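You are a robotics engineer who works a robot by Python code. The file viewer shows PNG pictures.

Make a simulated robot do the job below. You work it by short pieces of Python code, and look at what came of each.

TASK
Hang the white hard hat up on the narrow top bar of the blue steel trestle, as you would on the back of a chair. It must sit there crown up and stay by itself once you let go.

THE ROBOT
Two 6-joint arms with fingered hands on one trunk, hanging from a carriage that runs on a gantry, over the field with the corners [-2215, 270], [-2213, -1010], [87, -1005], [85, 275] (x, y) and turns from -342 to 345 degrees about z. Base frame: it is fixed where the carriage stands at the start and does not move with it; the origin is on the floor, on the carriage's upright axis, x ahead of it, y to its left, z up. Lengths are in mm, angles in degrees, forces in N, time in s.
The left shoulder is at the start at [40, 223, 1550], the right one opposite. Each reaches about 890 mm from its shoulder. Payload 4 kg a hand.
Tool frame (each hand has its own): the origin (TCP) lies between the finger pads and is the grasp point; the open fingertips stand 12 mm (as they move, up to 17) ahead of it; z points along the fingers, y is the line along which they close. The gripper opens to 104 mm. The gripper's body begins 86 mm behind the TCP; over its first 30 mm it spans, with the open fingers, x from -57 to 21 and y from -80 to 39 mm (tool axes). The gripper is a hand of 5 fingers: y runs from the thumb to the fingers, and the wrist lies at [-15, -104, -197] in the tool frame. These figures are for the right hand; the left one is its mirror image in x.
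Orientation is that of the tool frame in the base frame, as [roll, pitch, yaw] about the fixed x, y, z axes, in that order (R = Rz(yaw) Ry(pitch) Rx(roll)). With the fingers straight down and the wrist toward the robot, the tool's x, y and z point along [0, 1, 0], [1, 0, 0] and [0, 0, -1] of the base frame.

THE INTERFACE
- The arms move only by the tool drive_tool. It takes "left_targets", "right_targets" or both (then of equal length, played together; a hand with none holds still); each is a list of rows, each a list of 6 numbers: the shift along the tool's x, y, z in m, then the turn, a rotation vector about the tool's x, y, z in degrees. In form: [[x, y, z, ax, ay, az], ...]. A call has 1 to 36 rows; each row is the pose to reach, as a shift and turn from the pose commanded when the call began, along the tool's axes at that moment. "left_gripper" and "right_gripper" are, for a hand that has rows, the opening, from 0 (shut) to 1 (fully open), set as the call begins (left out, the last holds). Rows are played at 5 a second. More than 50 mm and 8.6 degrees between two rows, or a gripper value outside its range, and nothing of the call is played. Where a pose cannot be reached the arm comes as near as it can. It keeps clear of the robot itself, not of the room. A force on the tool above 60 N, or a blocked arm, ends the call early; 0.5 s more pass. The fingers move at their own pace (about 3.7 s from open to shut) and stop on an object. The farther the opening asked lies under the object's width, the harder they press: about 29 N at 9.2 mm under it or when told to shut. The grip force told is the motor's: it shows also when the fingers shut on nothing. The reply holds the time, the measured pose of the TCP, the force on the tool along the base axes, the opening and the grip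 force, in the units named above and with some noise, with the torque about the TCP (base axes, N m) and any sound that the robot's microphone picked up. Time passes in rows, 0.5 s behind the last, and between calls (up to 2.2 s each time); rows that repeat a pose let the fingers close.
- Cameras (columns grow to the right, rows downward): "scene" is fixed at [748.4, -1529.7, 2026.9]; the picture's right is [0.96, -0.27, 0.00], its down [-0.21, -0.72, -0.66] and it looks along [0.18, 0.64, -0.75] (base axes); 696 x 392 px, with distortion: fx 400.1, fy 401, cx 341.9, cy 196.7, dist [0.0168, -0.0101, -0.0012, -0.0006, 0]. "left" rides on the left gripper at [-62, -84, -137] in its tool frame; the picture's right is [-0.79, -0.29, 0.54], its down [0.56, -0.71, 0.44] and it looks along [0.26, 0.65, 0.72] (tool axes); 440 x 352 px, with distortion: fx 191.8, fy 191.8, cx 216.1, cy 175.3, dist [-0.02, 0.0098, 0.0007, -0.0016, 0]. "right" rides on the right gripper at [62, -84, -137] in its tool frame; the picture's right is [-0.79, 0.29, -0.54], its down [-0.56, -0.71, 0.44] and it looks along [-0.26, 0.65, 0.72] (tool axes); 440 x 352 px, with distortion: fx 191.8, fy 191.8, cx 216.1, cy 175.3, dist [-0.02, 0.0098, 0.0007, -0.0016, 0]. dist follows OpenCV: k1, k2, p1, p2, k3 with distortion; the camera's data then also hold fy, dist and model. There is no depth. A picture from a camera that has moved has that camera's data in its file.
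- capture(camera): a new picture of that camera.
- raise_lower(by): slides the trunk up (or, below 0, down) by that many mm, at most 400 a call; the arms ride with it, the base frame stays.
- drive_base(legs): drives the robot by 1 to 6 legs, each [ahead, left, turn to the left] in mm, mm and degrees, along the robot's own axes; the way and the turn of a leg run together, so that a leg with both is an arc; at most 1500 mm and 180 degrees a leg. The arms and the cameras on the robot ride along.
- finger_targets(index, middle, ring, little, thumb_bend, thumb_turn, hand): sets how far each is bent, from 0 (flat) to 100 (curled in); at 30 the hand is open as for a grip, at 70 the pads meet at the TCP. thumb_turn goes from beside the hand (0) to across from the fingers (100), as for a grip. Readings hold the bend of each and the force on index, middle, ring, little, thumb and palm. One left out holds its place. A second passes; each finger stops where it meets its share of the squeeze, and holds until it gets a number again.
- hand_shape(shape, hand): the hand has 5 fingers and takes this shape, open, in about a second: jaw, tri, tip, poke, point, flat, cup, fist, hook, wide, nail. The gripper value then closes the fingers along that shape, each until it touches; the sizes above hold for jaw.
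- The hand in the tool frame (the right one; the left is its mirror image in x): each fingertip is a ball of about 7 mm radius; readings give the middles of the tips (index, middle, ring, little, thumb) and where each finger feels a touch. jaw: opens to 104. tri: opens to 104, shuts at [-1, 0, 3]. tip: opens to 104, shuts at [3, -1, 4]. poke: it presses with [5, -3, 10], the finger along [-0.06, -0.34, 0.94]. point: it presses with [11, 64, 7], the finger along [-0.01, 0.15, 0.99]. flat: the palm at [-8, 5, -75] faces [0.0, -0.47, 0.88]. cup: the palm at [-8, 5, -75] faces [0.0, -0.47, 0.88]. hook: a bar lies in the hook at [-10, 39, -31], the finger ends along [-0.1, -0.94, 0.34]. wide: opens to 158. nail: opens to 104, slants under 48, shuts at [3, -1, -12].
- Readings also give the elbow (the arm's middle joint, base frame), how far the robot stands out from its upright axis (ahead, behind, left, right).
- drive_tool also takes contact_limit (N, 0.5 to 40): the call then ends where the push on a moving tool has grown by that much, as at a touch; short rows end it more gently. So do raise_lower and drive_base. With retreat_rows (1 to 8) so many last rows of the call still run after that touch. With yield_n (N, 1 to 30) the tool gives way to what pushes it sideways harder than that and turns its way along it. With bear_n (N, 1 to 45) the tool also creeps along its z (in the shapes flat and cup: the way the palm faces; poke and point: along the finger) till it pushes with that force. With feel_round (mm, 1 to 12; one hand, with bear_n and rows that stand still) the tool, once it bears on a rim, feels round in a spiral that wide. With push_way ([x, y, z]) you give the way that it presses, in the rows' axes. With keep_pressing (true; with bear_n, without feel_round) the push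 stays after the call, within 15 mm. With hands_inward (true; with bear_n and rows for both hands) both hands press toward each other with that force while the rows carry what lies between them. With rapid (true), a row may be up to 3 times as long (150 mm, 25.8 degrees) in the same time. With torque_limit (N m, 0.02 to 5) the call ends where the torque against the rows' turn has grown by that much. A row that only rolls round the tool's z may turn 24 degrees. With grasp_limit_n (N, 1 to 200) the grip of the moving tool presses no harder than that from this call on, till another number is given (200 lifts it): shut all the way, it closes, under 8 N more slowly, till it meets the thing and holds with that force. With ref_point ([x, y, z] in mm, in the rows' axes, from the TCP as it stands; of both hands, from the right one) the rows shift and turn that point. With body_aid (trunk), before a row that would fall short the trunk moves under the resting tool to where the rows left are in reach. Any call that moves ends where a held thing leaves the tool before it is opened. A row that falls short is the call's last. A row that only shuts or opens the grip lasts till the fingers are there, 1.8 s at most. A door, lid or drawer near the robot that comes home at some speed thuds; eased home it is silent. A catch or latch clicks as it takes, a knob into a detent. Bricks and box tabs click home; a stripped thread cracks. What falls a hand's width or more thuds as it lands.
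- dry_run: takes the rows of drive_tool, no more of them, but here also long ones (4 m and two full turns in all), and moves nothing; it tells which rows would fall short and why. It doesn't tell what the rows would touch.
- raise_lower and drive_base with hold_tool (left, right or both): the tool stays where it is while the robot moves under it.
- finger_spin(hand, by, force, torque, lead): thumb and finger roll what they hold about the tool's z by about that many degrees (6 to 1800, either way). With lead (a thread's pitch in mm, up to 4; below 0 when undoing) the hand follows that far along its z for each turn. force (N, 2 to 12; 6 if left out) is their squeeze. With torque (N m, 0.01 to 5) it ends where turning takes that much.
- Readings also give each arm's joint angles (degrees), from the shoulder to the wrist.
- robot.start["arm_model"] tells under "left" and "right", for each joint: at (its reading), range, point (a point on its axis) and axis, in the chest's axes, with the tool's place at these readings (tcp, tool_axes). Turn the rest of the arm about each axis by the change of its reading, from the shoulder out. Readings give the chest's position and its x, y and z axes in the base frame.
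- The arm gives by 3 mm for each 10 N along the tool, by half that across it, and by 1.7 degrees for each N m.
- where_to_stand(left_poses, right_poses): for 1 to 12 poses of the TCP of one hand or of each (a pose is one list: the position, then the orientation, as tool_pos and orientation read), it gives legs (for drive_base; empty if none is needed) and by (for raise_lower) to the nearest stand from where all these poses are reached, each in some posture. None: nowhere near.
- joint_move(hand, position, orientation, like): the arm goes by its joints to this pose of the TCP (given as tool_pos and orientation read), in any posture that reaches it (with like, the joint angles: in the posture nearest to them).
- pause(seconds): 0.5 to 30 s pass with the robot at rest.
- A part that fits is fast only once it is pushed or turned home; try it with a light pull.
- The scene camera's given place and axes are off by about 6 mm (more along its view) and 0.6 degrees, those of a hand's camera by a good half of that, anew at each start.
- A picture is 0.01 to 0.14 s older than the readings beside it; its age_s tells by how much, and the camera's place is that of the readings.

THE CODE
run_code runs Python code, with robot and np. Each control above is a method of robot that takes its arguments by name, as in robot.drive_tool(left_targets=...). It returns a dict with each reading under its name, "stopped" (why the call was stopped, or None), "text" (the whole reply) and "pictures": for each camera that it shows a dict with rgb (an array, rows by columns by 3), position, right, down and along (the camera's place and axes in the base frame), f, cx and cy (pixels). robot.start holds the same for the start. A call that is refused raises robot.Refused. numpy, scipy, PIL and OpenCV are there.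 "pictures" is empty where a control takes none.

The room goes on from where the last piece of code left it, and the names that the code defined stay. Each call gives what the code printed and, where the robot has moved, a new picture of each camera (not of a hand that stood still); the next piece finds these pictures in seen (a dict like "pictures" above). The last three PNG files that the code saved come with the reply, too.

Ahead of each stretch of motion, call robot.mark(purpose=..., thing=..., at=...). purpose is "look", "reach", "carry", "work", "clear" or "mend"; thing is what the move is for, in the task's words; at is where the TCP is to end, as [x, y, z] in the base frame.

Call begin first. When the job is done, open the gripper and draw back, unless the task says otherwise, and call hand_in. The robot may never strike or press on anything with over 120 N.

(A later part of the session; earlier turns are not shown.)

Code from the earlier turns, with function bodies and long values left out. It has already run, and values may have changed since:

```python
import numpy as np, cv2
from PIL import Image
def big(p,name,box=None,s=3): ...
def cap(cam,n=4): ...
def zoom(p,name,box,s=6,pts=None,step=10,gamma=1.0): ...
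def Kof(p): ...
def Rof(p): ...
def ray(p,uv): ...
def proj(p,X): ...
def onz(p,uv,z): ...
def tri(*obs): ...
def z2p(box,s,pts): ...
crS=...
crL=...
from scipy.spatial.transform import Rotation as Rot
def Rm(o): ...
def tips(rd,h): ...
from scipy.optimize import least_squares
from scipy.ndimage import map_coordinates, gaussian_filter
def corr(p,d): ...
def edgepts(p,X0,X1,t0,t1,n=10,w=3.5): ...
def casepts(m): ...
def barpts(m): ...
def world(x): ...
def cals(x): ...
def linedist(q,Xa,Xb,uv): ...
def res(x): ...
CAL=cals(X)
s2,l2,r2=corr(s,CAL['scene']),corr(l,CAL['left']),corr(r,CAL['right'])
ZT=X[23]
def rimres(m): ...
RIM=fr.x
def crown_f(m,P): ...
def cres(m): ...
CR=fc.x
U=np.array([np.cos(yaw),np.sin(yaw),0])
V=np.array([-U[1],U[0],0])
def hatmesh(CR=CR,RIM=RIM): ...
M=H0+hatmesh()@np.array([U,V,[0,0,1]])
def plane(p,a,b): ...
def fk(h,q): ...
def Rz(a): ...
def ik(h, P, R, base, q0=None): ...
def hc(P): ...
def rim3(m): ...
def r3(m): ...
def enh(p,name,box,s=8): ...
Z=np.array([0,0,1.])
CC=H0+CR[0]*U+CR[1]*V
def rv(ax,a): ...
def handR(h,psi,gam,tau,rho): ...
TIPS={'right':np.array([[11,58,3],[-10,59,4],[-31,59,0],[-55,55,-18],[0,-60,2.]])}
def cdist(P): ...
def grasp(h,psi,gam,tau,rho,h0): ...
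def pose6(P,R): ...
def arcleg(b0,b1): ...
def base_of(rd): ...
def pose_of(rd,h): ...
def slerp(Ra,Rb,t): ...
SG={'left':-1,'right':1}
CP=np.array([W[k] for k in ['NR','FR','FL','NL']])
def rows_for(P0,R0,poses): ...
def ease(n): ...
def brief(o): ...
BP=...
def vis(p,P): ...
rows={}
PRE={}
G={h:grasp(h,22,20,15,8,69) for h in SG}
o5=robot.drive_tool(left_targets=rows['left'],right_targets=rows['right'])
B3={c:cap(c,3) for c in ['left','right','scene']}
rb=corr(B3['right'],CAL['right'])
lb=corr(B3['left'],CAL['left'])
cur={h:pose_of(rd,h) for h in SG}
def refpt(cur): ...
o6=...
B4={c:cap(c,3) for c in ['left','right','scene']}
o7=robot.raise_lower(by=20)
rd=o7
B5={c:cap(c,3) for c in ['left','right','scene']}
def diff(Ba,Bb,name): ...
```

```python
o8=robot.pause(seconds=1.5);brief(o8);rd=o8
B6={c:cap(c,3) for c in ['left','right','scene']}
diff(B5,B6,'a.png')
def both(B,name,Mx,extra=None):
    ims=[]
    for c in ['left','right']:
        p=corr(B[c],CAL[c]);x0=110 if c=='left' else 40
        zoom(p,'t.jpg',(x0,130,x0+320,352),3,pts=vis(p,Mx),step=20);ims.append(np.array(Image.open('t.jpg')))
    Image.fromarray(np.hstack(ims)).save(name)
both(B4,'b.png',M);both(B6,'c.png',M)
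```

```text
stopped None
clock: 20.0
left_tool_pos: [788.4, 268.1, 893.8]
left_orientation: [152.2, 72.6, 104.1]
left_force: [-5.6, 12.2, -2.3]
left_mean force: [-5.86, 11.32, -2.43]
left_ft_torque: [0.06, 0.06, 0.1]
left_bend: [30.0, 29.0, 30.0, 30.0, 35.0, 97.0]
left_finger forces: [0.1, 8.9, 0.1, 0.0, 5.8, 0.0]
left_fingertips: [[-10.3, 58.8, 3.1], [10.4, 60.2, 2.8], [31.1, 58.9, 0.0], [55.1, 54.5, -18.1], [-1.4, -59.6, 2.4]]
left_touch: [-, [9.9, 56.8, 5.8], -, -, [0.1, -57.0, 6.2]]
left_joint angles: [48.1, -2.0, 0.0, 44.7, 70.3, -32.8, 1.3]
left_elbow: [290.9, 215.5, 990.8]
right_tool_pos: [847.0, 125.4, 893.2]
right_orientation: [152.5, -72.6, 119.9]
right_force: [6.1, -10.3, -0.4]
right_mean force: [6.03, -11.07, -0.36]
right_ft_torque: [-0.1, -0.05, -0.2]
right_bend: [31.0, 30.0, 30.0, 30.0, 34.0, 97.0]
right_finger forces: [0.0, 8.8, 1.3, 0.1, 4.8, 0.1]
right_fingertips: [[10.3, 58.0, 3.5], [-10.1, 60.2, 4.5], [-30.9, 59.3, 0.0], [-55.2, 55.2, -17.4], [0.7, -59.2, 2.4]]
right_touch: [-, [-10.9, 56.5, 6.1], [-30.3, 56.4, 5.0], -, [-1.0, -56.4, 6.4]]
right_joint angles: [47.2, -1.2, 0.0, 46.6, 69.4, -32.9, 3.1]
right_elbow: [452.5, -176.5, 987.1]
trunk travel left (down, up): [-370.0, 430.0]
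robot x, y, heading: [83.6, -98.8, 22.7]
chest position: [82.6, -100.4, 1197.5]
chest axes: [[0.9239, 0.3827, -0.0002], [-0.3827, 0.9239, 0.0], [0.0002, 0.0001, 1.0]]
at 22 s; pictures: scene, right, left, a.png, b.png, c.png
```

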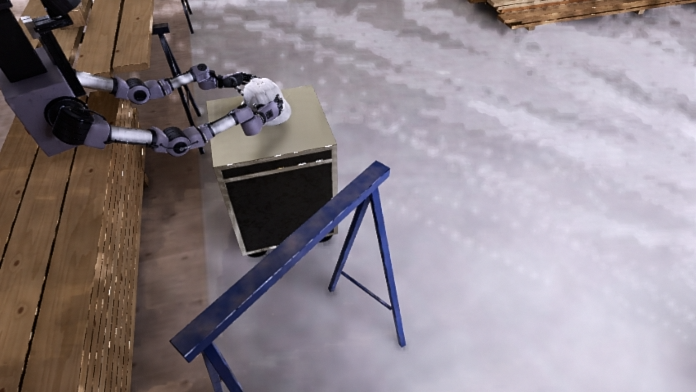

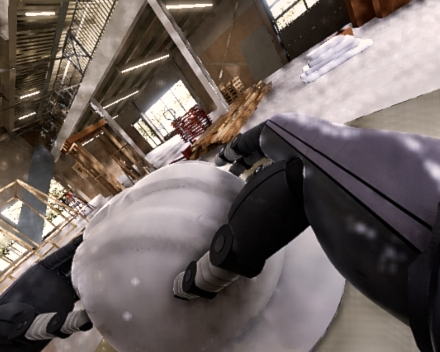

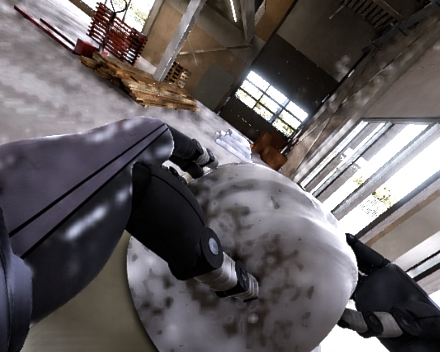

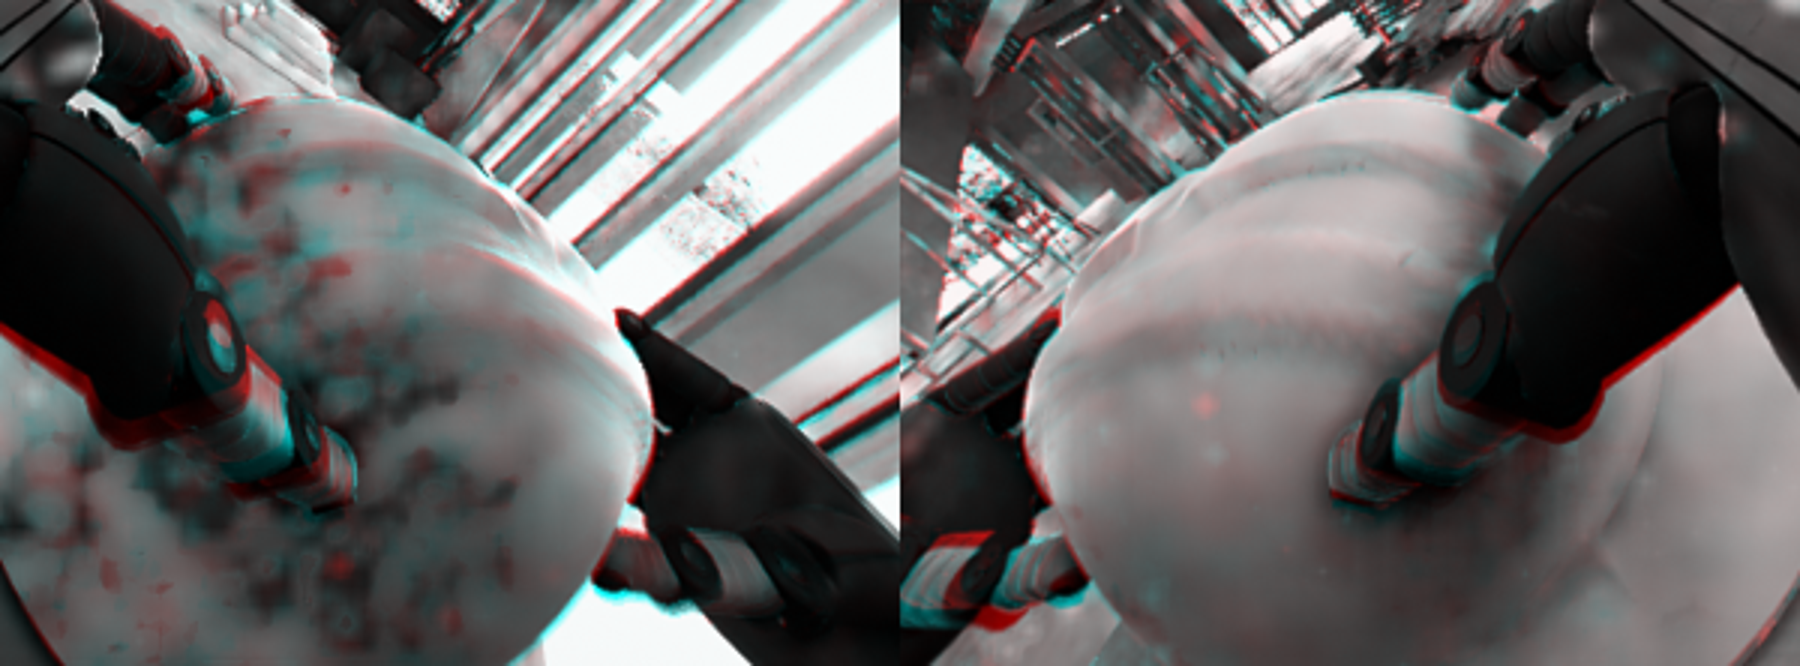

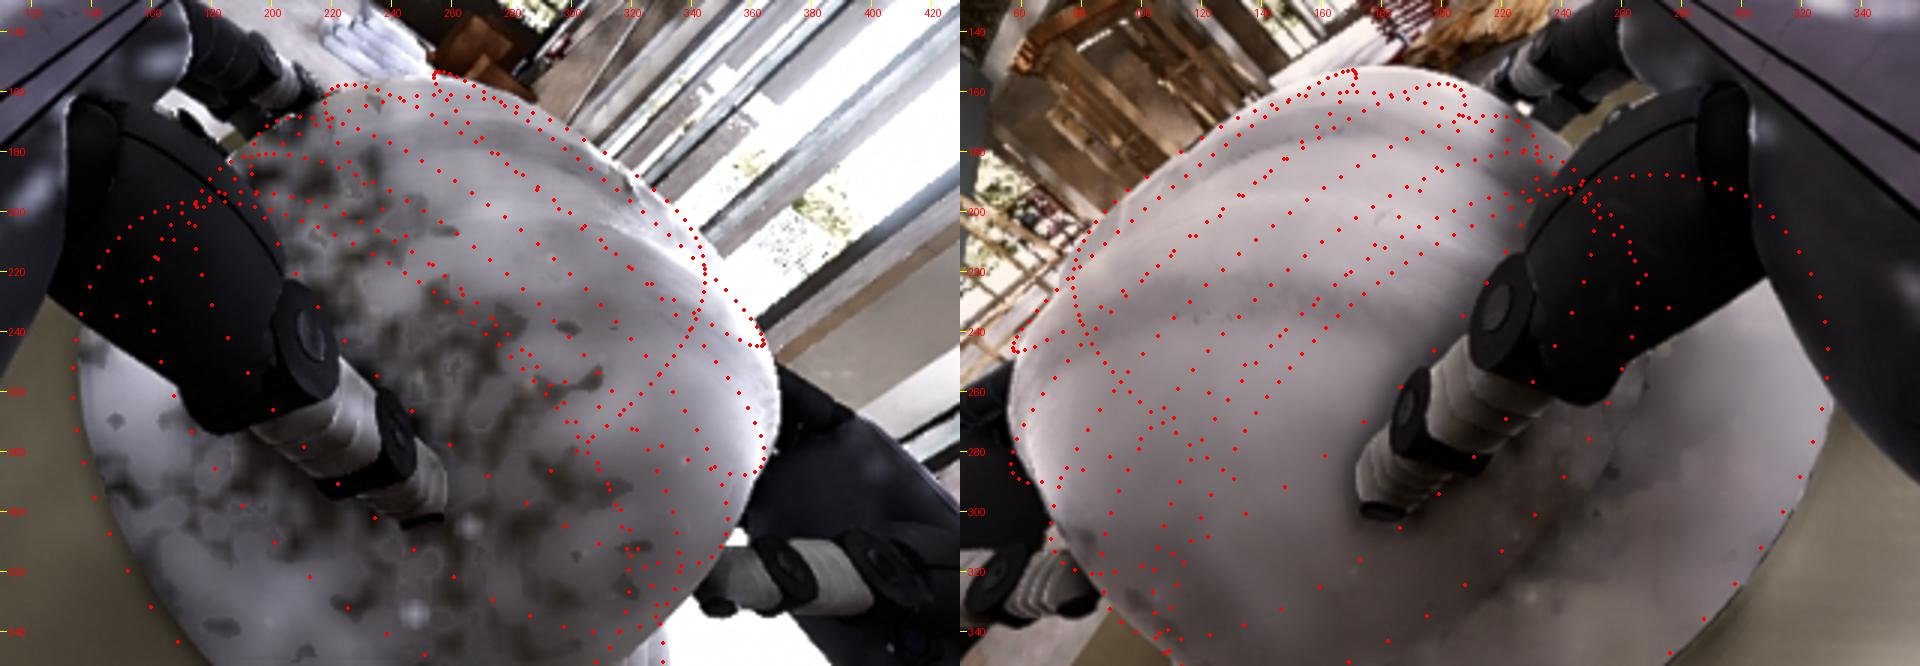

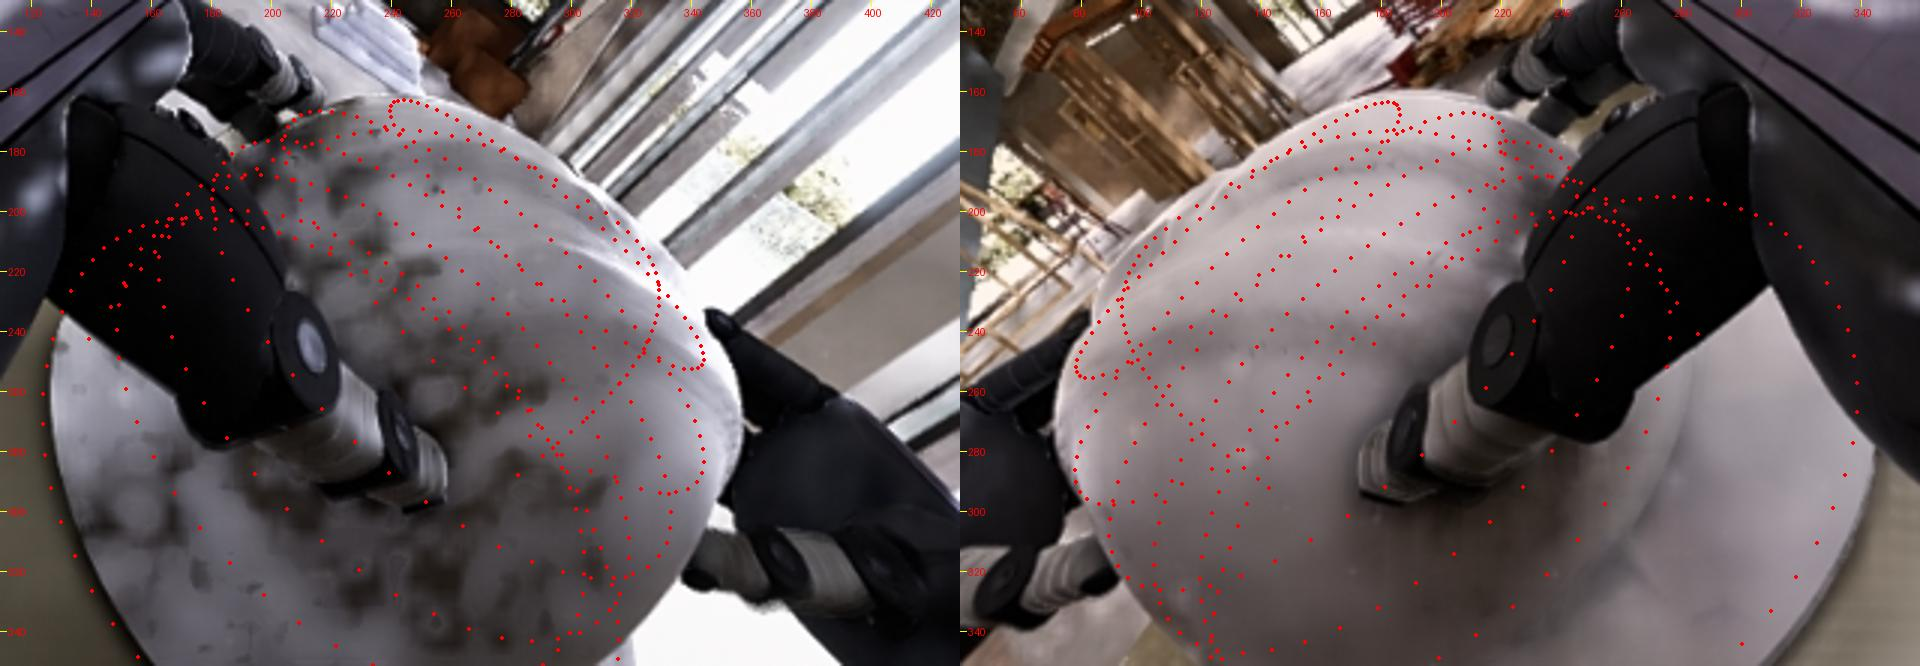

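```python
from scipy.interpolate import splprep,splev
def snap(p,pts,w=2.5,step=4):
    pts=np.array(pts,float);tck,_=splprep(pts.T,s=0,k=min(3,len(pts)-1));L=np.linalg.norm(np.diff(pts,axis=0),axis=1).sum();u=np.linspace(0,1,max(4,int(L/step)))
    Q=np.array(splev(u,tck)).T;T=np.array(splev(u,tck,der=1)).T;T/=np.linalg.norm(T,axis=1)[:,None];N=np.c_[-T[:,1],T[:,0]]
    im=gaussian_filter(np.asarray(p['rgb']).astype(float),(0.6,0.6,0));ss=np.arange(-w,w+.01,.1);off=[]
    for a,e,nn in zip(Q,T,N):
        pr=0
        for k in (-3,-2,-1,0,1,2,3):
            q=a+k*e+ss[:,None]*nn;pr=pr+np.array([map_coordinates(im[...,c],[q[:,1],q[:,0]],order=1,mode='nearest') for c in range(3)])
        g=gaussian_filter(np.linalg.norm(np.gradient(pr,axis=1),axis=0),5,mode='nearest')*np.exp(-ss**2/(2*(1.2*w)**2));off.append(ss[g.argmax()])
    from scipy.ndimage import median_filter
    return Q+median_filter(np.array(off),3,mode='nearest')[:,None]*N
sil3={'right':(z2p((0,0),3,[(690,592),(660,555),(620,520),(570,492),(520,479),(470,478),(420,488),(370,510),(320,542),(270,578),(230,607),(205,640),(185,678),(155,718),(138,770),(140,820),(160,880),(195,935),(240,985),(285,1020)]),z2p((0,0),3,[(903,720),(897,780),(875,840),(840,900),(790,965),(720,1040)])),
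'left':(z2p((0,0),3,[(625,560),(660,528),(710,498),(770,480),(830,483),(890,502),(950,538),(1010,580),(1050,625),(1080,675),(1118,722),(1136,780),(1128,845),(1098,915),(1050,975),(1010,1010)]),z2p((0,0),3,[(483,780),(497,840),(525,895),(570,965),(630,1040)]))}
sil6={'left':(z2p((110,130),3,[(275,122),(320,100),(380,93),(440,103),(500,130),(560,165),(610,198),(650,235),(690,290),(725,335),(742,400),(735,460),(708,520),(672,585),(635,630)]),z2p((110,130),3,[(57,325),(51,400),(60,470),(85,545),(120,615),(150,660)])),
'right':(z2p((40-320,130),3,[(1570,150),(1520,115),(1460,94),(1400,90),(1340,102),(1280,130),(1220,170),(1160,220),(1115,265),(1090,320),(1062,370),(1055,420),(1070,480),(1105,550),(1150,610)]),z2p((40-320,130),3,[(1875,470),(1855,540),(1820,600),(1780,655)]))}
REF={}
for c in SG:
    p=corr(B3[c],CAL[c]);cr=[]
    for uv in snap(p,sil3[c][0]):
        O,D=ray(p,uv);t=np.arange(50,400,1.);P=O+t[:,None]*D;cr.append(P[crown_f(CR,P).argmin()])
    REF[c]=(np.array(cr),np.array([onz(p,uv,ZT+3) for uv in snap(p,sil3[c][1])]))
CG=CC+Z*60
def xf(m,P): return (P-CG)@Rot.from_rotvec(np.radians(m[3:])).as_matrix().T+CG+m[:3]
def sdist(curve,pts):
    o=[]
    for q in pts:
        i=np.linalg.norm(curve-q,axis=1).argmin();a=curve[max(i-2,0)];b_=curve[min(i+2,len(curve)-1)];t=(b_-a)/np.linalg.norm(b_-a);d=q-curve[i]
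        o.append((t[0]*d[1]-t[1]*d[0])/(1+(abs(t@d)/8)**4))
    return o
def fitpose(B,sil,m0):
    ps={c:corr(B[c],CAL[c]) for c in SG};cv={c:[snap(ps[c],sil[c][k]) for k in (0,1)] for c in SG}
    def f(m): return np.concatenate([sdist(cv[c][k],proj(ps[c],xf(m,REF[c][k]))) for c in SG for k in (0,1)])
    o=least_squares(f,m0,loss='soft_l1');print('rms',o.fun.std().round(2),'sd',np.sqrt(np.diag(np.linalg.inv(o.jac.T@o.jac))));return o.x
m6=fitpose(B6,sil6,np.array([0,0,6,0,0,0.]));print('shift u,v,z',m6[:3]@U,m6[:3]@V,m6[2],'rot',m6[3:]@U,m6[3:]@V,m6[5])
RIMW=M[-80:];print((xf(m6,RIMW)[::10,2]-ZT-1).round(1))
both(B6,'c.png',np.vstack([xf(m6,RIMW)]+[xf(m6,REF[c][k]) for c in SG for k in (0,1)]))
a=np.asarray(B3['scene']['rgb']).mean(2);b_=np.asarray(B6['scene']['rgb']).mean(2)
Image.fromarray(np.dstack([a,b_,b_])[60:140,220:310].astype(np.uint8)).resize((1080,960),Image.BICUBIC).save('a.png')
```

```text
rms 1.68 sd [0.29 0.31 0.17 0.67 0.68 0.6 ]
shift u,v,z 2.98951583568562 -4.128354162793716 4.539101746902413 rot 0.7795242234225681 -3.4465104637609305 -3.7578421811022746
[14.2 13.1  7.2  0.6 -2.9 -1.6  4.6 11.1]
at 22 s; pictures: c.png, a.png
```

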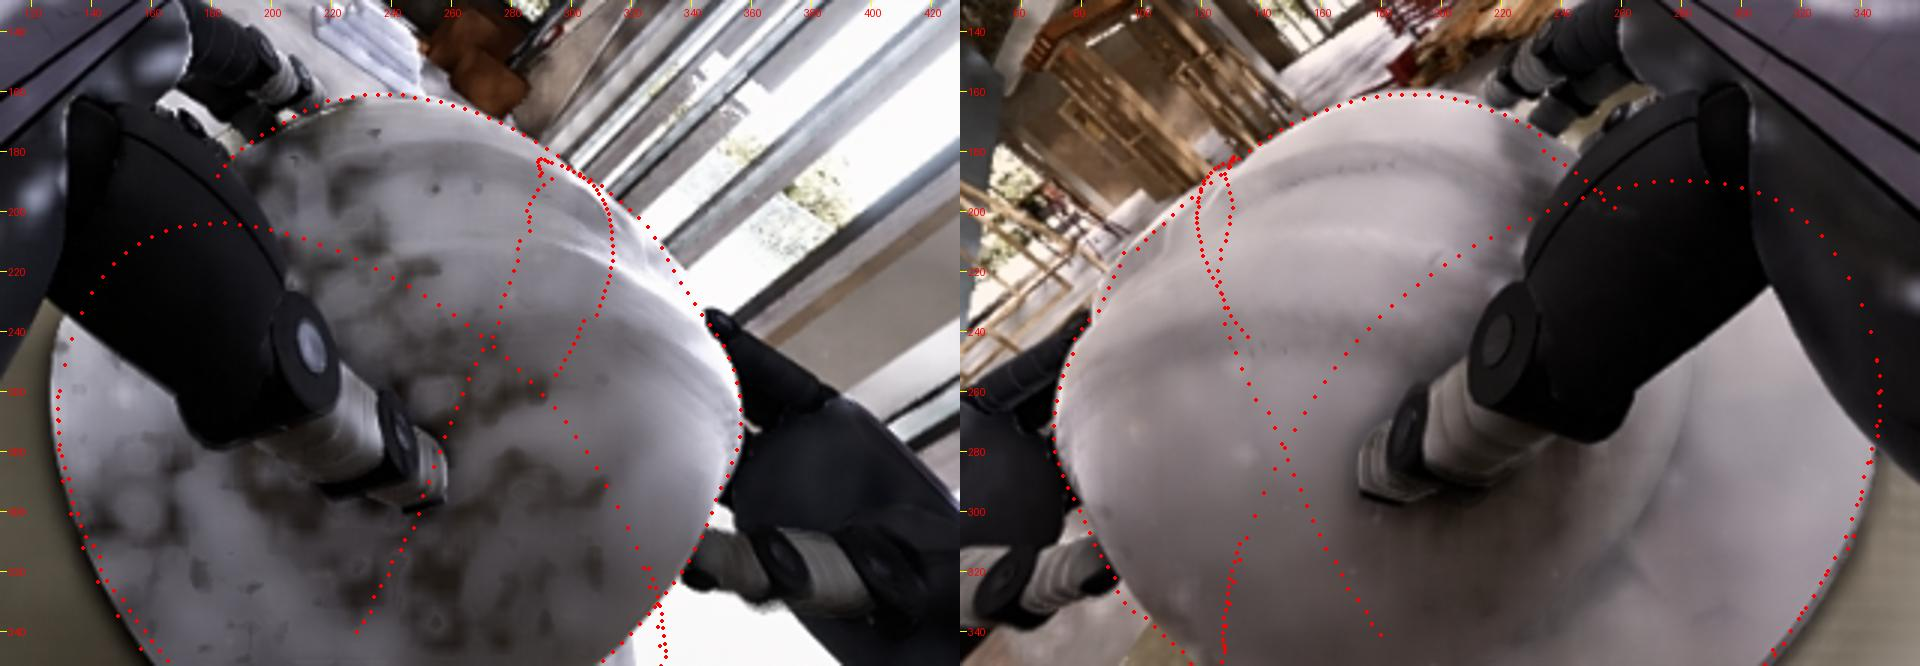

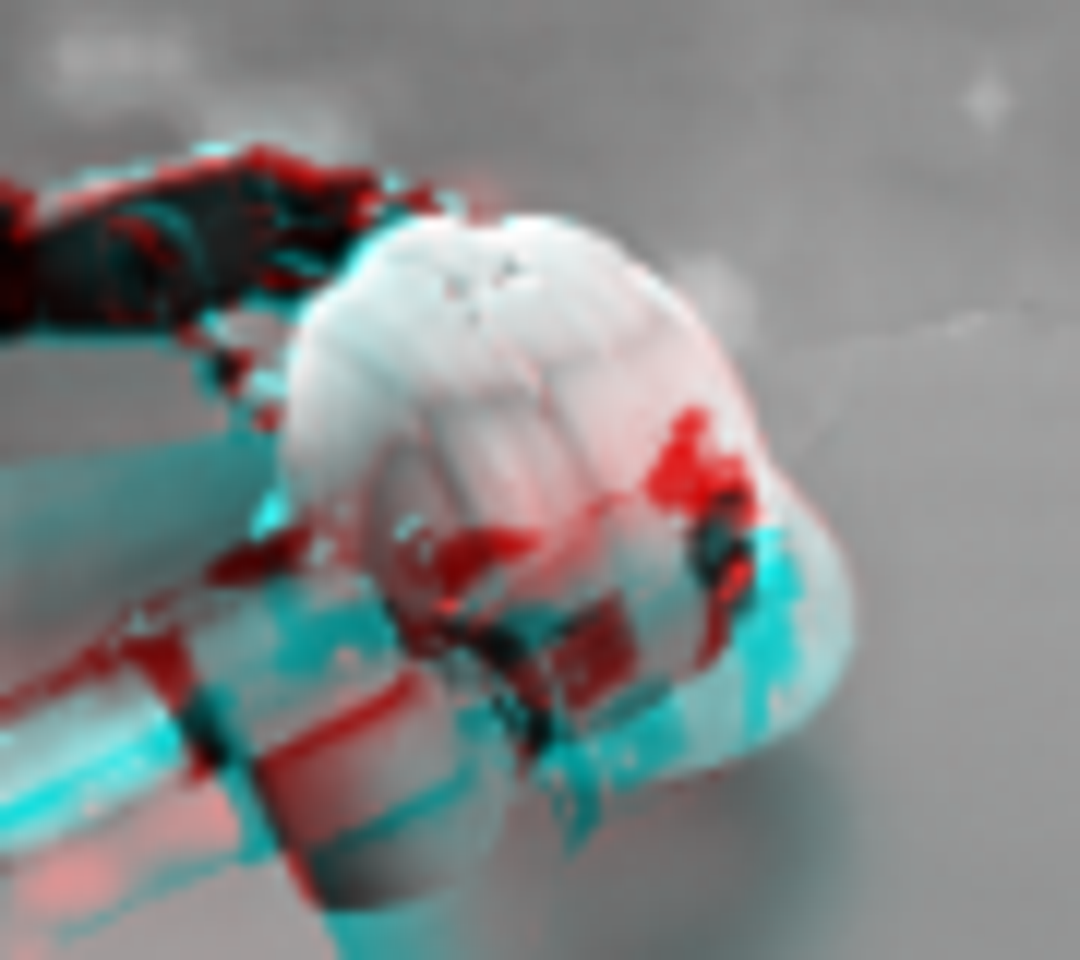

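```python
for c in SG:
    P=REF[c][0];d=cdist(P)[0]
    print(c,[(hc(p).round().astype(int).tolist(),round(float(x),1)) for p,x in list(zip(P,d))[::3]])
for nm,p,pts in [('S',s2,crS),('L',l2,crL)]:
    o=[]
    for uv in snap(p,pts,w=1.5,step=3):
        O,D=ray(p,uv);t0=(CG-O)@D;P=O+(t0+np.arange(-150,150,1.))[:,None]*D;q=P[crown_f(CR,P).argmin()]
        if q[2]-ZT<95:o.append((hc(q).round().astype(int).tolist(),round(float(cdist(q)[0][0]),1)))
    print(nm,o)
T0={h:TIPS[h].copy() for h in SG}
TIPS['right']=np.array([[11,56,4],[-10,42,9],[-33,86,-18],[-58,78,-35],[0,-60,2.]]);TIPS['left']=TIPS['right']*[-1,1,1]
b=base_of(rd)
for gam,tau,rho,h0 in [(20,30,4,48),(15,30,4,48),(20,35,4,47)]:
    for h in SG:
        P,R=grasp(h,22,gam,tau,rho,h0);T=P+TIPS[h]@R.T
        print(gam,tau,h,P,[hc(t).round().astype(int).tolist() for t in T],cdist(T)[0].round(1))
        for cz in [1198,1160]:
            q,e,pts=ik(h,P,R,(*b[:3],cz),rd[h+'_joint angles']);print('   ',cz,q.round(),round(e,1),pts[3].round(),pts[5].round())
enh(B6['right'],'a.png',(150,150,360,352),5)
```

```text
left [([-119, 39, 59], 1.8), ([-116, 40, 74], 3.4), ([-109, 42, 87], 2.8), ([-102, 42, 99], 2.9), ([-93, 42, 110], 2.5), ([-82, 41, 120], 2.2), ([-71, 38, 127], 1.1), ([-58, 34, 132], 0.6), ([-45, 30, 136], 0.7), ([-32, 25, 138], 0.9), ([-18, 19, 139], 0.7), ([-6, 13, 139], 0.6), ([2, 4, 139], 1.1), ([8, -7, 139], 1.3), ([14, -17, 135], -1.2), ([18, -27, 132], -2.5), ([22, -37, 130], -1.2), ([24, -47, 127], 0.8), ([27, -55, 121], 1.3), ([28, -63, 114], 1.1), ([28, -69, 104], -0.3), ([29, -73, 94], -1.1), ([28, -79, 84], -0.6), ([26, -83, 74], -0.1), ([24, -87, 64], 0.4), ([23, -89, 53], 0.8)]
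right [([84, 34, 37], -2.7), ([81, 36, 52], -3.0), ([76, 38, 66], -4.3), ([76, 39, 81], 0.3), ([69, 40, 93], -0.3), ([61, 39, 105], -0.6), ([50, 39, 114], -1.2), ([39, 37, 122], -1.8), ([27, 33, 128], -2.0), ([15, 29, 133], -1.6), ([2, 25, 135], -1.5), ([-11, 20, 136], -1.4), ([-24, 14, 136], -1.9), ([-34, 6, 137], -1.2), ([-39, -4, 137], -0.6), ([-43, -15, 139], 2.0), ([-50, -23, 134], -1.2), ([-54, -33, 132], -1.1), ([-58, -41, 128], -1.0), ([-61, -50, 124], 0.1), ([-64, -58, 117], 0.6), ([-65, -65, 109], 0.3), ([-65, -70, 99], -1.1), ([-65, -75, 90], -1.2), ([-64, -80, 80], -0.4), ([-63, -85, 70], 1.4), ([-61, -87, 59], 0.7), ([-60, -89, 48], 1.1), ([-58, -92, 37], 2.2)]
S [([-73, -82, 43], -0.9), ([-76, -77, 58], -2.4), ([-80, -71, 71], -2.4), ([-84, -65, 84], -2.1), ([14, 81, 86], -0.3), ([24, 82, 75], -0.4), ([31, 83, 61], 0.2), ([39, 84, 48], 2.5)]
L [([-120, 37, 47], 0.1), ([-117, 38, 56], -0.2), ([-114, 41, 64], -0.2), ([-112, 43, 72], 0.6), ([-109, 44, 79], 0.6), ([-105, 46, 87], 1.0), ([-100, 48, 93], 1.1), ([70, -36, 92], -2.0), ([72, -42, 87], -0.3), ([73, -47, 81], 0.8), ([73, -51, 75], 1.6), ([74, -54, 67], 2.3), ([73, -57, 60], 2.1), ([72, -59, 53], 1.4), ([70, -60, 45], 0.1), ([69, -61, 37], -0.9), ([67, -62, 29], -1.5), ([66, -62, 21], -2.0)]
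20 30 left [783.79 298.61 853.19] [[-130, 40, 59], [-132, 26, 37], [-179, 59, 34], [-203, 44, 20], [-104, -72, 43]] [12.4  7.  61.2 78.3  8. ]
    1198 [ 53.  -2.   0.  36.  51. -34.  10.] 0.0 [ 311.  221. 1017.] [585. 365. 933.]
    1160 [ 51.  -3.   0.  46.  42. -40.  21.] 0.0 [305. 213. 966.] [585. 365. 933.]
20 30 right [863.52 104.14 853.19] [[97, 36, 59], [99, 22, 37], [146, 53, 34], [170, 37, 20], [66, -75, 43]] [12.4  7.  61.2 78.4  8. ]
    1198 [ 52.  -2.   0.  38.  49. -35.  13.] 0.0 [ 468. -170. 1010.] [767. -81. 933.]
    1160 [ 50.  -2.   0.  48.  41. -40.  22.] 0.0 [ 460. -169.  962.] [767. -81. 933.]
15 30 left [789.96 302.14 853.19] [[-126, 48, 59], [-130, 34, 37], [-173, 70, 34], [-198, 58, 20], [-110, -66, 43]] [12.4  7.  61.2 78.3  8. ]
    1198 [ 62.  -0.   0.  20.  64. -35.  -5.] 8.2 [ 329.  241. 1065.] [591. 378. 936.]
    1160 [ 60.  -1.   0.  30.  55. -40.   6.] 0.0 [ 325.  237. 1013.] [598. 385. 933.]
15 30 right [870.46 105.92 853.19] [[93, 44, 59], [96, 30, 37], [141, 65, 34], [166, 51, 20], [72, -69, 43]] [12.4  7.  61.2 78.3  8. ]
    1198 [ 62.   0.   0.  20.  64. -35.  -5.] 6.0 [ 500. -172. 1065.] [783. -87. 935.]
    1160 [ 58.  -0.   0.  34.  53. -41.   9.] 0.0 [ 488. -173. 1002.] [790. -87. 933.]
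20 35 left [783.85 297.94 852.19] [[-129, 41, 57], [-133, 26, 36], [-179, 58, 35], [-204, 43, 24], [-104, -72, 42]] [10.9  7.  61.4 79.6  8. ]
    1198 [ 53.  -4.   0.  37.  41. -36.  16.] 0.0 [ 314.  213. 1017.] [591. 358. 947.]
    1160 [ 52.  -4.   0.  47.  34. -42.  24.] 0.0 [310. 207. 970.] [591. 358. 947.]
20 35 right [863.09 104.66 852.19] [[96, 37, 57], [99, 22, 36], [147, 52, 35], [171, 36, 24], [66, -75, 42]] [10.9  7.  61.4 79.6  8. ]
    1198 [ 52.  -3.   0.  39.  39. -36.  18.] 0.0 [ 465. -163. 1011.] [766. -73. 947.]
    1160 [ 51.  -4.   0.  48.  33. -42.  25.] 0.0 [ 459. -162.  966.] [766. -73. 947.]
at 22 s; pictures: a.png
```

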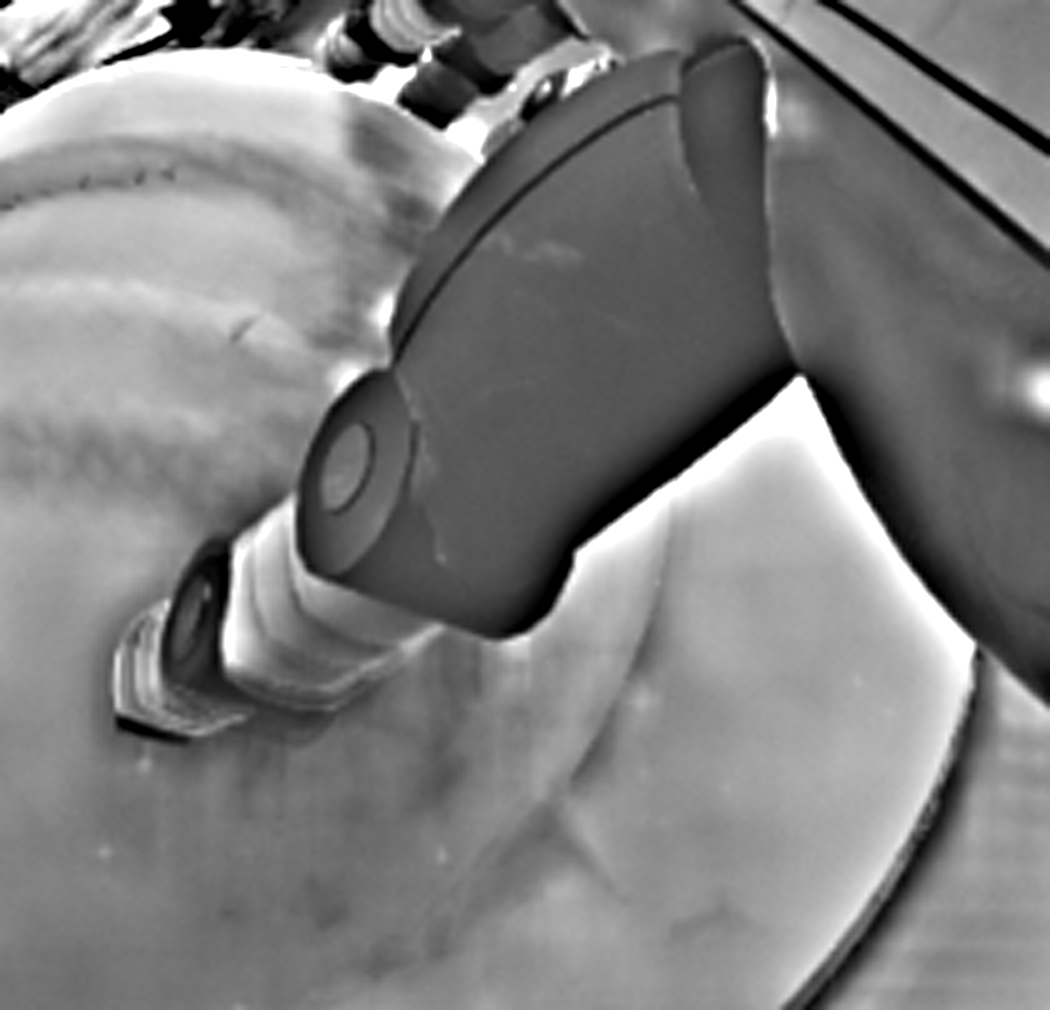

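```python
SH=U*1.5-V*3.5
TIPS['right']=np.array([[9,36,9],[-10,43,9],[-32,66,-3],[-57,72,-29],[0,-60,2.]]);TIPS['left']=TIPS['right']*[-1,1,1]
cur={h:pose_of(rd,h) for h in SG};G2={}
for h in SG:
    P,R=grasp(h,22,20,30,5,47);P=P+SH;G2[h]=(P,R);out=SG[h]*U
    P0,R0=cur[h];Pe=P+out*14+Z*5
    way=[(P0+out*1-Z*4,R0),(P0+out*6-Z*7,R0),(P0+out*16-Z*10,slerp(R0,R,.08))]
    A0=way[-1][0];Pc=np.r_[Pe[:2],A0[2]-10]
    way+=[(A0*(1-t)**2+2*t*(1-t)*Pc+Pe*t*t,slerp(R0,R,.08+.92*t)) for t in [.22,.47,.72,.9,1]]
    rows[h]=rows_for(P0,R0,way)
    for p in way:
        T=p[0]+T0[h]@p[1].T-SH;print(h,cdist(T)[0].round(),(T[:,2]-ZT).round())
dr=robot.dry_run(left_targets=rows['left'],right_targets=rows['right']);print(dr['text'])
if 'every row is in reach' in dr['text']:
    robot.mark(purpose='mend',thing='white hard hat',at=[float(v) for v in G2['right'][0]])
    o9=robot.drive_tool(left_targets=rows['left'],right_targets=rows['right']);brief(o9);rd=o9
    for h in SG: print(h,G2[h][0],[hc(t).round().astype(int).tolist() for t in tips(rd,h)],cdist(tips(rd,h)-SH)[0].round(1))
    B7={c:cap(c,3) for c in ['left','right','scene']};both(B7,'a.png',np.vstack([M[-80:]]+[REF[c][0] for c in SG]))
```

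```text
left [ 5.  2.  5. 20. -0.] [102.  82.  63.  45.  76.]
left [ 7.  5.  9. 24.  2.] [99. 79. 60. 42. 73.]
left [13. 12. 18. 34.  7.] [96. 76. 57. 39. 70.]
left [24. 25. 32. 50. 11.] [90. 70. 52. 35. 66.]
left [33. 36. 44. 63. 15.] [83. 63. 46. 30. 61.]
left [37. 42. 52. 72. 18.] [75. 56. 39. 25. 54.]
left [38. 44. 55. 75. 19.] [68. 49. 33. 20. 49.]
left [38. 44. 55. 76. 19.] [64. 46. 30. 18. 46.]
right [ 5.  2.  5. 20.  0.] [102.  82.  63.  44.  75.]
right [ 7.  5.  9. 25.  2.] [99. 79. 60. 41. 72.]
right [14. 13. 18. 35.  7.] [95. 75. 56. 38. 69.]
right [24. 26. 32. 50. 11.] [90. 70. 51. 35. 65.]
right [33. 36. 44. 63. 15.] [82. 63. 45. 30. 60.]
right [38. 43. 52. 72. 18.] [74. 55. 38. 24. 54.]
right [38. 45. 55. 76. 19.] [68. 49. 33. 20. 49.]
right [38. 45. 55. 77. 19.] [64. 46. 30. 18. 46.]
every row is in reach
left fingertips at the last pose, as now bent (base frame): [[834.0, 344.0, 870.0], [829.0, 353.0, 851.0], [821.0, 364.0, 835.0], [801.0, 384.0, 823.0], [737.0, 276.0, 853.0]]
right fingertips at the last pose, as now bent (base frame): [[931.0, 103.0, 870.0], [934.0, 94.0, 851.0], [937.0, 80.0, 835.0], [936.0, 53.0, 823.0], [816.0, 86.0, 853.0]]
stopped None
clock: 25.8
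left_tool_pos: [783.1, 315.6, 858.3]
left_orientation: [171.2, 59.8, 121.2]
left_force: [0.4, 0.8, -0.4]
left_ft_torque: [0.0, -0.01, 0.01]
left_bend: [32.0, 30.0, 30.0, 30.0, 30.0, 98.0]
left_finger forces: [0.0, 0.1, 0.0, 0.0, 0.0, 0.0]
left_fingertips: [[-11.8, 57.7, 1.8], [9.5, 58.5, 3.7], [31.1, 58.9, 0.0], [55.1, 54.5, -18.1], [0.0, -60.7, 1.6]]
left_joint angles: [58.2, 0.2, 0.0, 27.8, 59.3, -34.9, 1.3]
left_elbow: [315.3, 239.8, 1042.0]
right_tool_pos: [874.9, 89.2, 858.2]
right_orientation: [171.9, -60.1, 102.2]
right_force: [-0.4, -0.5, 0.2]
right_ft_torque: [-0.02, 0.02, 0.01]
right_bend: [31.0, 30.0, 30.0, 30.0, 30.0, 98.0]
right_finger forces: [0.0, 0.0, 0.0, 0.0, 0.0, 0.1]
right_fingertips: [[10.3, 58.0, 3.5], [-10.5, 58.7, 3.7], [-31.6, 59.4, -0.4], [-55.2, 55.2, -17.4], [-0.4, -60.5, 1.6]]
right_joint angles: [55.5, 0.7, 0.0, 32.6, 56.5, -35.6, 5.4]
right_elbow: [482.3, -180.2, 1026.9]
left joints allow a turn about the tool's z of: [0.0, -40.0]
right joints allow a turn about the tool's z of: [40.0, 0.0]
trunk travel left (down, up): [-370.0, 430.0]
robot x, y, heading: [83.6, -98.8, 22.7]
chest position: [82.8, -100.3, 1197.5]
chest axes: [[0.9239, 0.3827, 0.0001], [-0.3827, 0.9239, 0.0], [-0.0001, 0.0, 1.0]]
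left [785.84 306.8  852.19] [[-147, 48, 67], [-156, 47, 48], [-170, 45, 31], [-196, 34, 19], [-121, -67, 48]] [34.1 39.8 50.6 71.5 16.1]
right [871.94  96.81 852.19] [[116, 43, 64], [126, 41, 46], [140, 39, 30], [164, 27, 18], [86, -71, 48]] [32.3 38.9 50.  69.9 16. ]
at 26 s; pictures: scene, right, left, a.png
```

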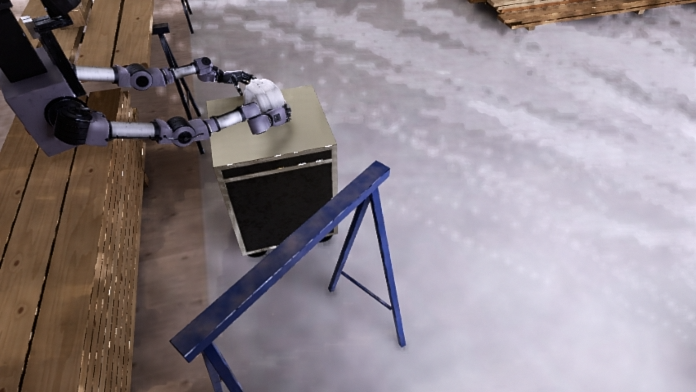

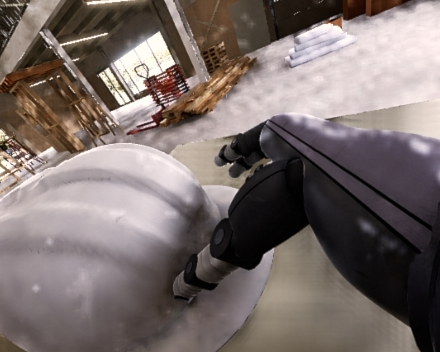

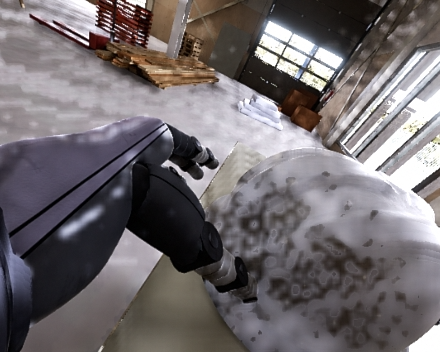

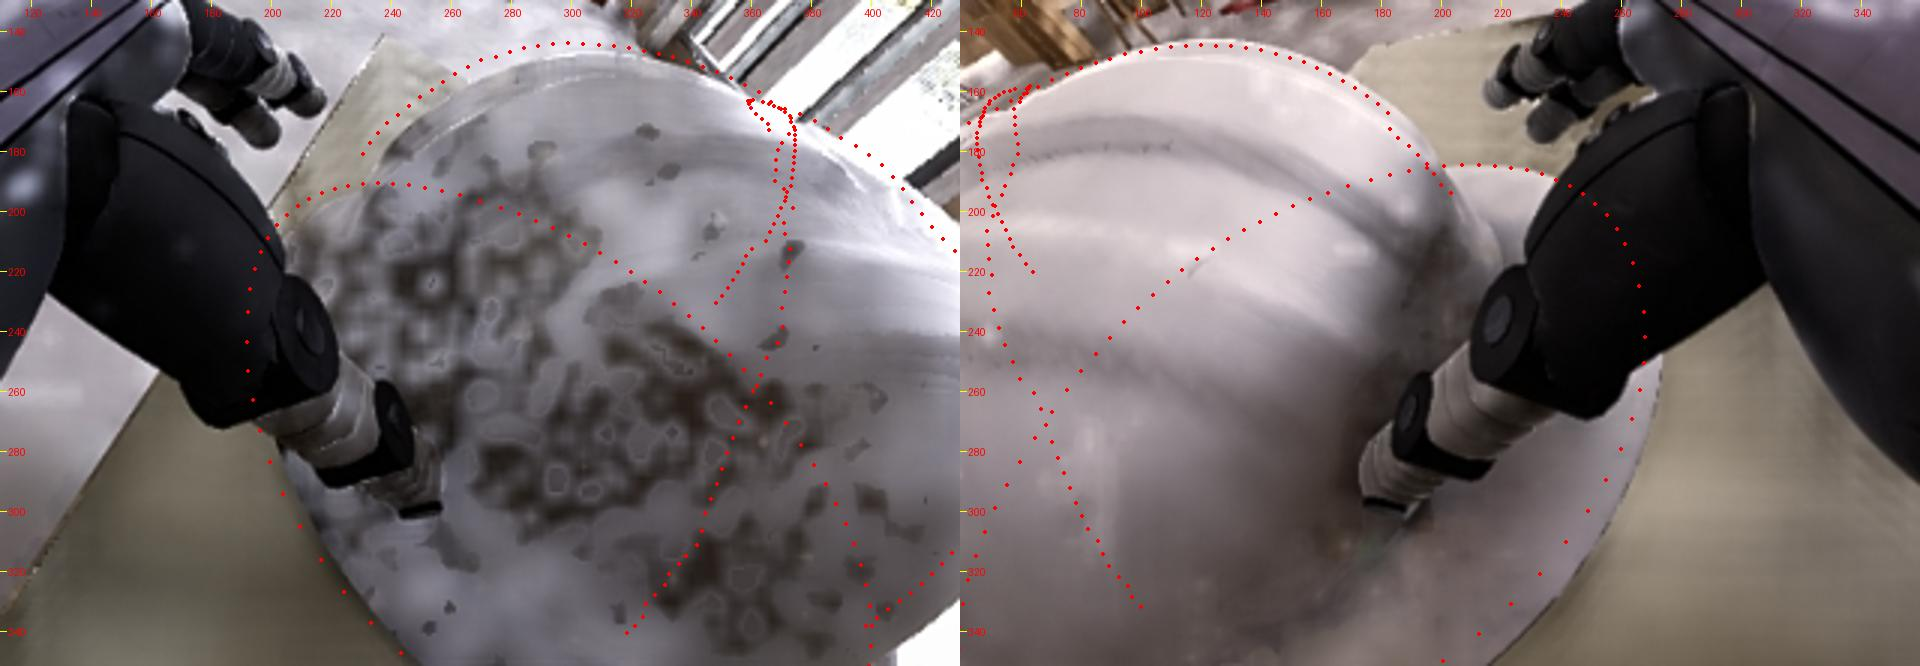

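```python
kw=dict(index=46,middle=43,ring=28,little=14)
try:
    o10=robot.finger_targets(hand='both',**kw)
except robot.Refused as e:
    print('refused',e)
    for h in SG: o10=robot.finger_targets(hand=h,**kw)
brief(o10);rd=o10
sil7={'left':(z2p((110,130),3,[(375,185),(395,145),(440,100),(500,68),(570,53),(640,55),(700,72),(760,100),(820,135),(880,185),(930,235)]),z2p((110,130),3,[(287,470),(315,530),(360,600),(410,655)])),
'right':(z2p((40-320,130),3,[(1470,205),(1435,160),(1385,105),(1325,62),(1260,42),(1200,38),(1130,47),(1070,68),(1020,90),(975,100)]),z2p((40-320,130),3,[(1662,370),(1648,450),(1610,530),(1555,605),(1500,655)]))}
def fitplanar(B,sil):
    ps={c:corr(B[c],CAL[c]) for c in SG};cv={c:[snap(ps[c],sil[c][k]) for k in (0,1)] for c in SG}
    cr=[ray(ps[c],uv) for c in SG for uv in cv[c][0][::2]];rp=np.array([onz(ps[c],uv,ZT+3) for c in SG for uv in cv[c][1][::2]])
    def f(x):
        inv=lambda P:(P-CG-[x[0],x[1],0])@Rz(x[2])+CG
        o=[(crown_f(CR,inv(O+np.arange(50,400,2.)[:,None]*D)).min()-1)*110 for O,D in cr]
        q=np.array([hc(p) for p in inv(rp)]);a,b_,n,e=RIM[3:]
        return np.r_[o,((abs(q[:,0]/a)**n+abs(q[:,1]/(b_*(1+e*q[:,0]/a)))**n)**(1/n)-1)*130,x[2]]
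    o=least_squares(f,[0,0,0.],loss='soft_l1',f_scale=2);return np.array([o.x[:2]@U[:2],o.x[:2]@V[:2],o.x[2],o.fun.std()])
print(fitplanar(B3,sil3),fitplanar(B7,sil7))
```

```text
refused name a hand and at least one of index, middle, ring, little, thumb_bend, thumb_turn, and nothing else
stopped None
clock: 28.1
left_tool_pos: [783.2, 315.5, 858.4]
left_orientation: [171.2, 59.8, 121.2]
left_force: [0.0, -0.4, -0.8]
left_mean force: [-0.01, -0.26, -0.07]
left_ft_torque: [-0.02, -0.02, 0.01]
left_bend: [46.0, 43.0, 28.0, 13.0, 33.0, 98.0]
left_finger forces: [0.1, 0.0, 0.0, 0.1, 0.0, 0.1]
left_fingertips: [[-8.3, 38.7, 3.5], [10.1, 42.0, 3.7], [31.4, 61.8, -0.2], [57.8, 66.2, -26.5], [0.0, -60.7, 1.6]]
left_joint angles: [58.1, 0.1, 0.0, 27.8, 59.3, -34.9, 1.3]
left_elbow: [319.5, 240.9, 1038.8]
right_tool_pos: [874.8, 89.4, 857.8]
right_orientation: [171.9, -60.1, 102.2]
right_force: [0.2, 0.0, -0.2]
right_mean force: [-0.01, -0.05, 0.0]
right_ft_torque: [0.0, 0.0, 0.0]
right_bend: [46.0, 43.0, 28.0, 17.0, 30.0, 98.0]
right_finger forces: [0.0, 0.1, 0.0, 0.0, 0.0, 0.1]
right_fingertips: [[9.4, 37.9, 3.6], [-9.5, 41.8, 4.3], [-30.6, 61.7, -0.2], [-56.4, 64.2, -24.2], [-0.4, -60.5, 1.6]]
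right_joint angles: [55.6, 0.7, 0.0, 32.4, 56.7, -35.5, 5.2]
right_elbow: [484.7, -180.5, 1027.7]
trunk travel left (down, up): [-370.0, 430.0]
robot x, y, heading: [83.6, -98.8, 22.7]
chest position: [82.8, -100.3, 1197.5]
chest axes: [[0.9239, 0.3827, 0.0], [-0.3827, 0.9239, 0.0], [0.0, 0.0, 1.0]]
[-1.26  0.35 -3.38  1.07] [ 4.24 -3.06 -2.24  1.42]
at 28 s; pictures: scene, right, left
```

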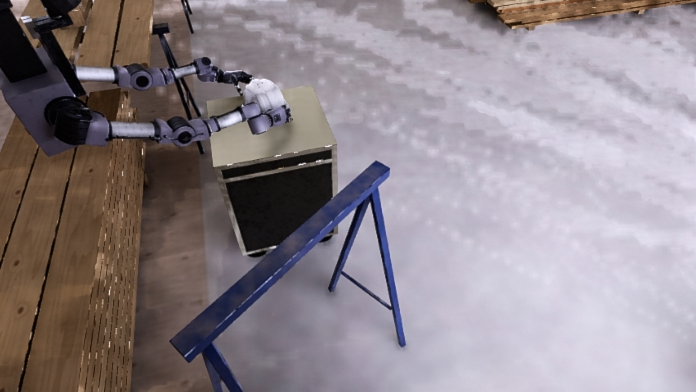

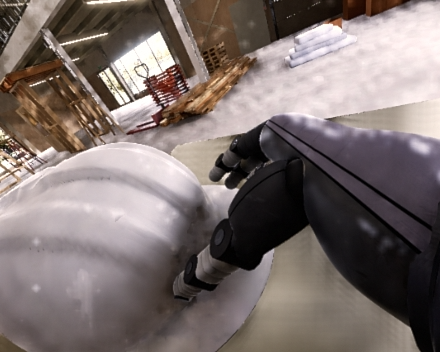

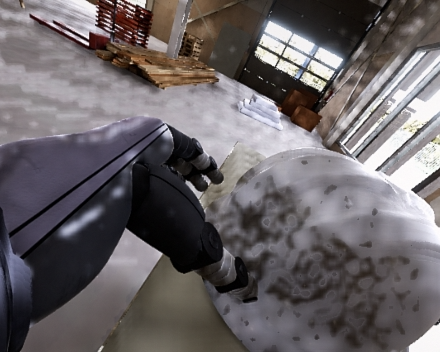

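```python
SH=U*4.5-V*3.2
for iy in [38,50,54,58]:
    TIPS['right']=np.array([[10,iy,3.5],[-9.8,42,4],[-31,61.7,0],[-57,65,-25],[0,-60.5,1.6]]);TIPS['left']=TIPS['right']*[-1,1,1]
    for tau,rho,h0 in [(30,5,45),(26,6,46)]:
        P,R=grasp('right',22,20,tau,rho,h0);T=P+TIPS['right']@R.T
        print(iy,tau,P+SH,[hc(t).round().astype(int).tolist() for t in T],cdist(T)[0].round(1))
p=corr(B7['right'],CAL['right'])
J=np.array([CC+SH+U*111*np.cos(t)+V*96*np.sin(t)+Z*w for w in (15,25,35) for t in np.radians(np.arange(-90,40,4))])
zoom(p,'a.png',(120,170,290,352),6,pts=vis(p,J),gamma=.7)
```

```text
38 30 [868.85  96.45 850.19] [[96, 24, 55], [107, 26, 38], [127, 41, 23], [161, 34, 13], [71, -70, 40]] [ 7.  16.  39.  69.5  8. ]
38 26 [868.33  96.7  851.19] [[96, 23, 57], [106, 26, 39], [125, 42, 24], [159, 35, 12], [71, -71, 40]] [ 7.  15.  37.3 67.1  8. ]
50 30 [861.62  99.89 850.19] [[94, 30, 56], [101, 21, 38], [121, 36, 23], [155, 29, 13], [65, -76, 40]] [ 7.   8.8 31.6 62.5  8. ]
50 26 [861.17 100.16 851.19] [[94, 29, 58], [100, 21, 39], [119, 37, 24], [153, 30, 12], [65, -76, 40]] [ 7.   7.9 29.9 60.1  8. ]
54 30 [859.81 100.86 850.19] [[94, 33, 56], [100, 20, 38], [120, 35, 23], [154, 27, 13], [64, -77, 40]] [ 7.6  7.  29.7 60.7  8. ]
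54 26 [860.32 100.61 851.19] [[95, 33, 58], [99, 20, 39], [118, 36, 24], [152, 30, 12], [64, -77, 40]] [ 8.7  7.  29.  59.2  8. ]
58 30 [859.81 100.86 850.19] [[95, 36, 56], [100, 20, 38], [120, 35, 23], [154, 27, 13], [64, -77, 40]] [10.3  7.  29.7 60.7  8. ]
58 26 [860.32 100.61 851.19] [[96, 36, 59], [99, 20, 39], [118, 36, 24], [152, 30, 12], [64, -77, 40]] [11.3  7.  29.  59.2  8. ]
at 28 s; pictures: a.png
```

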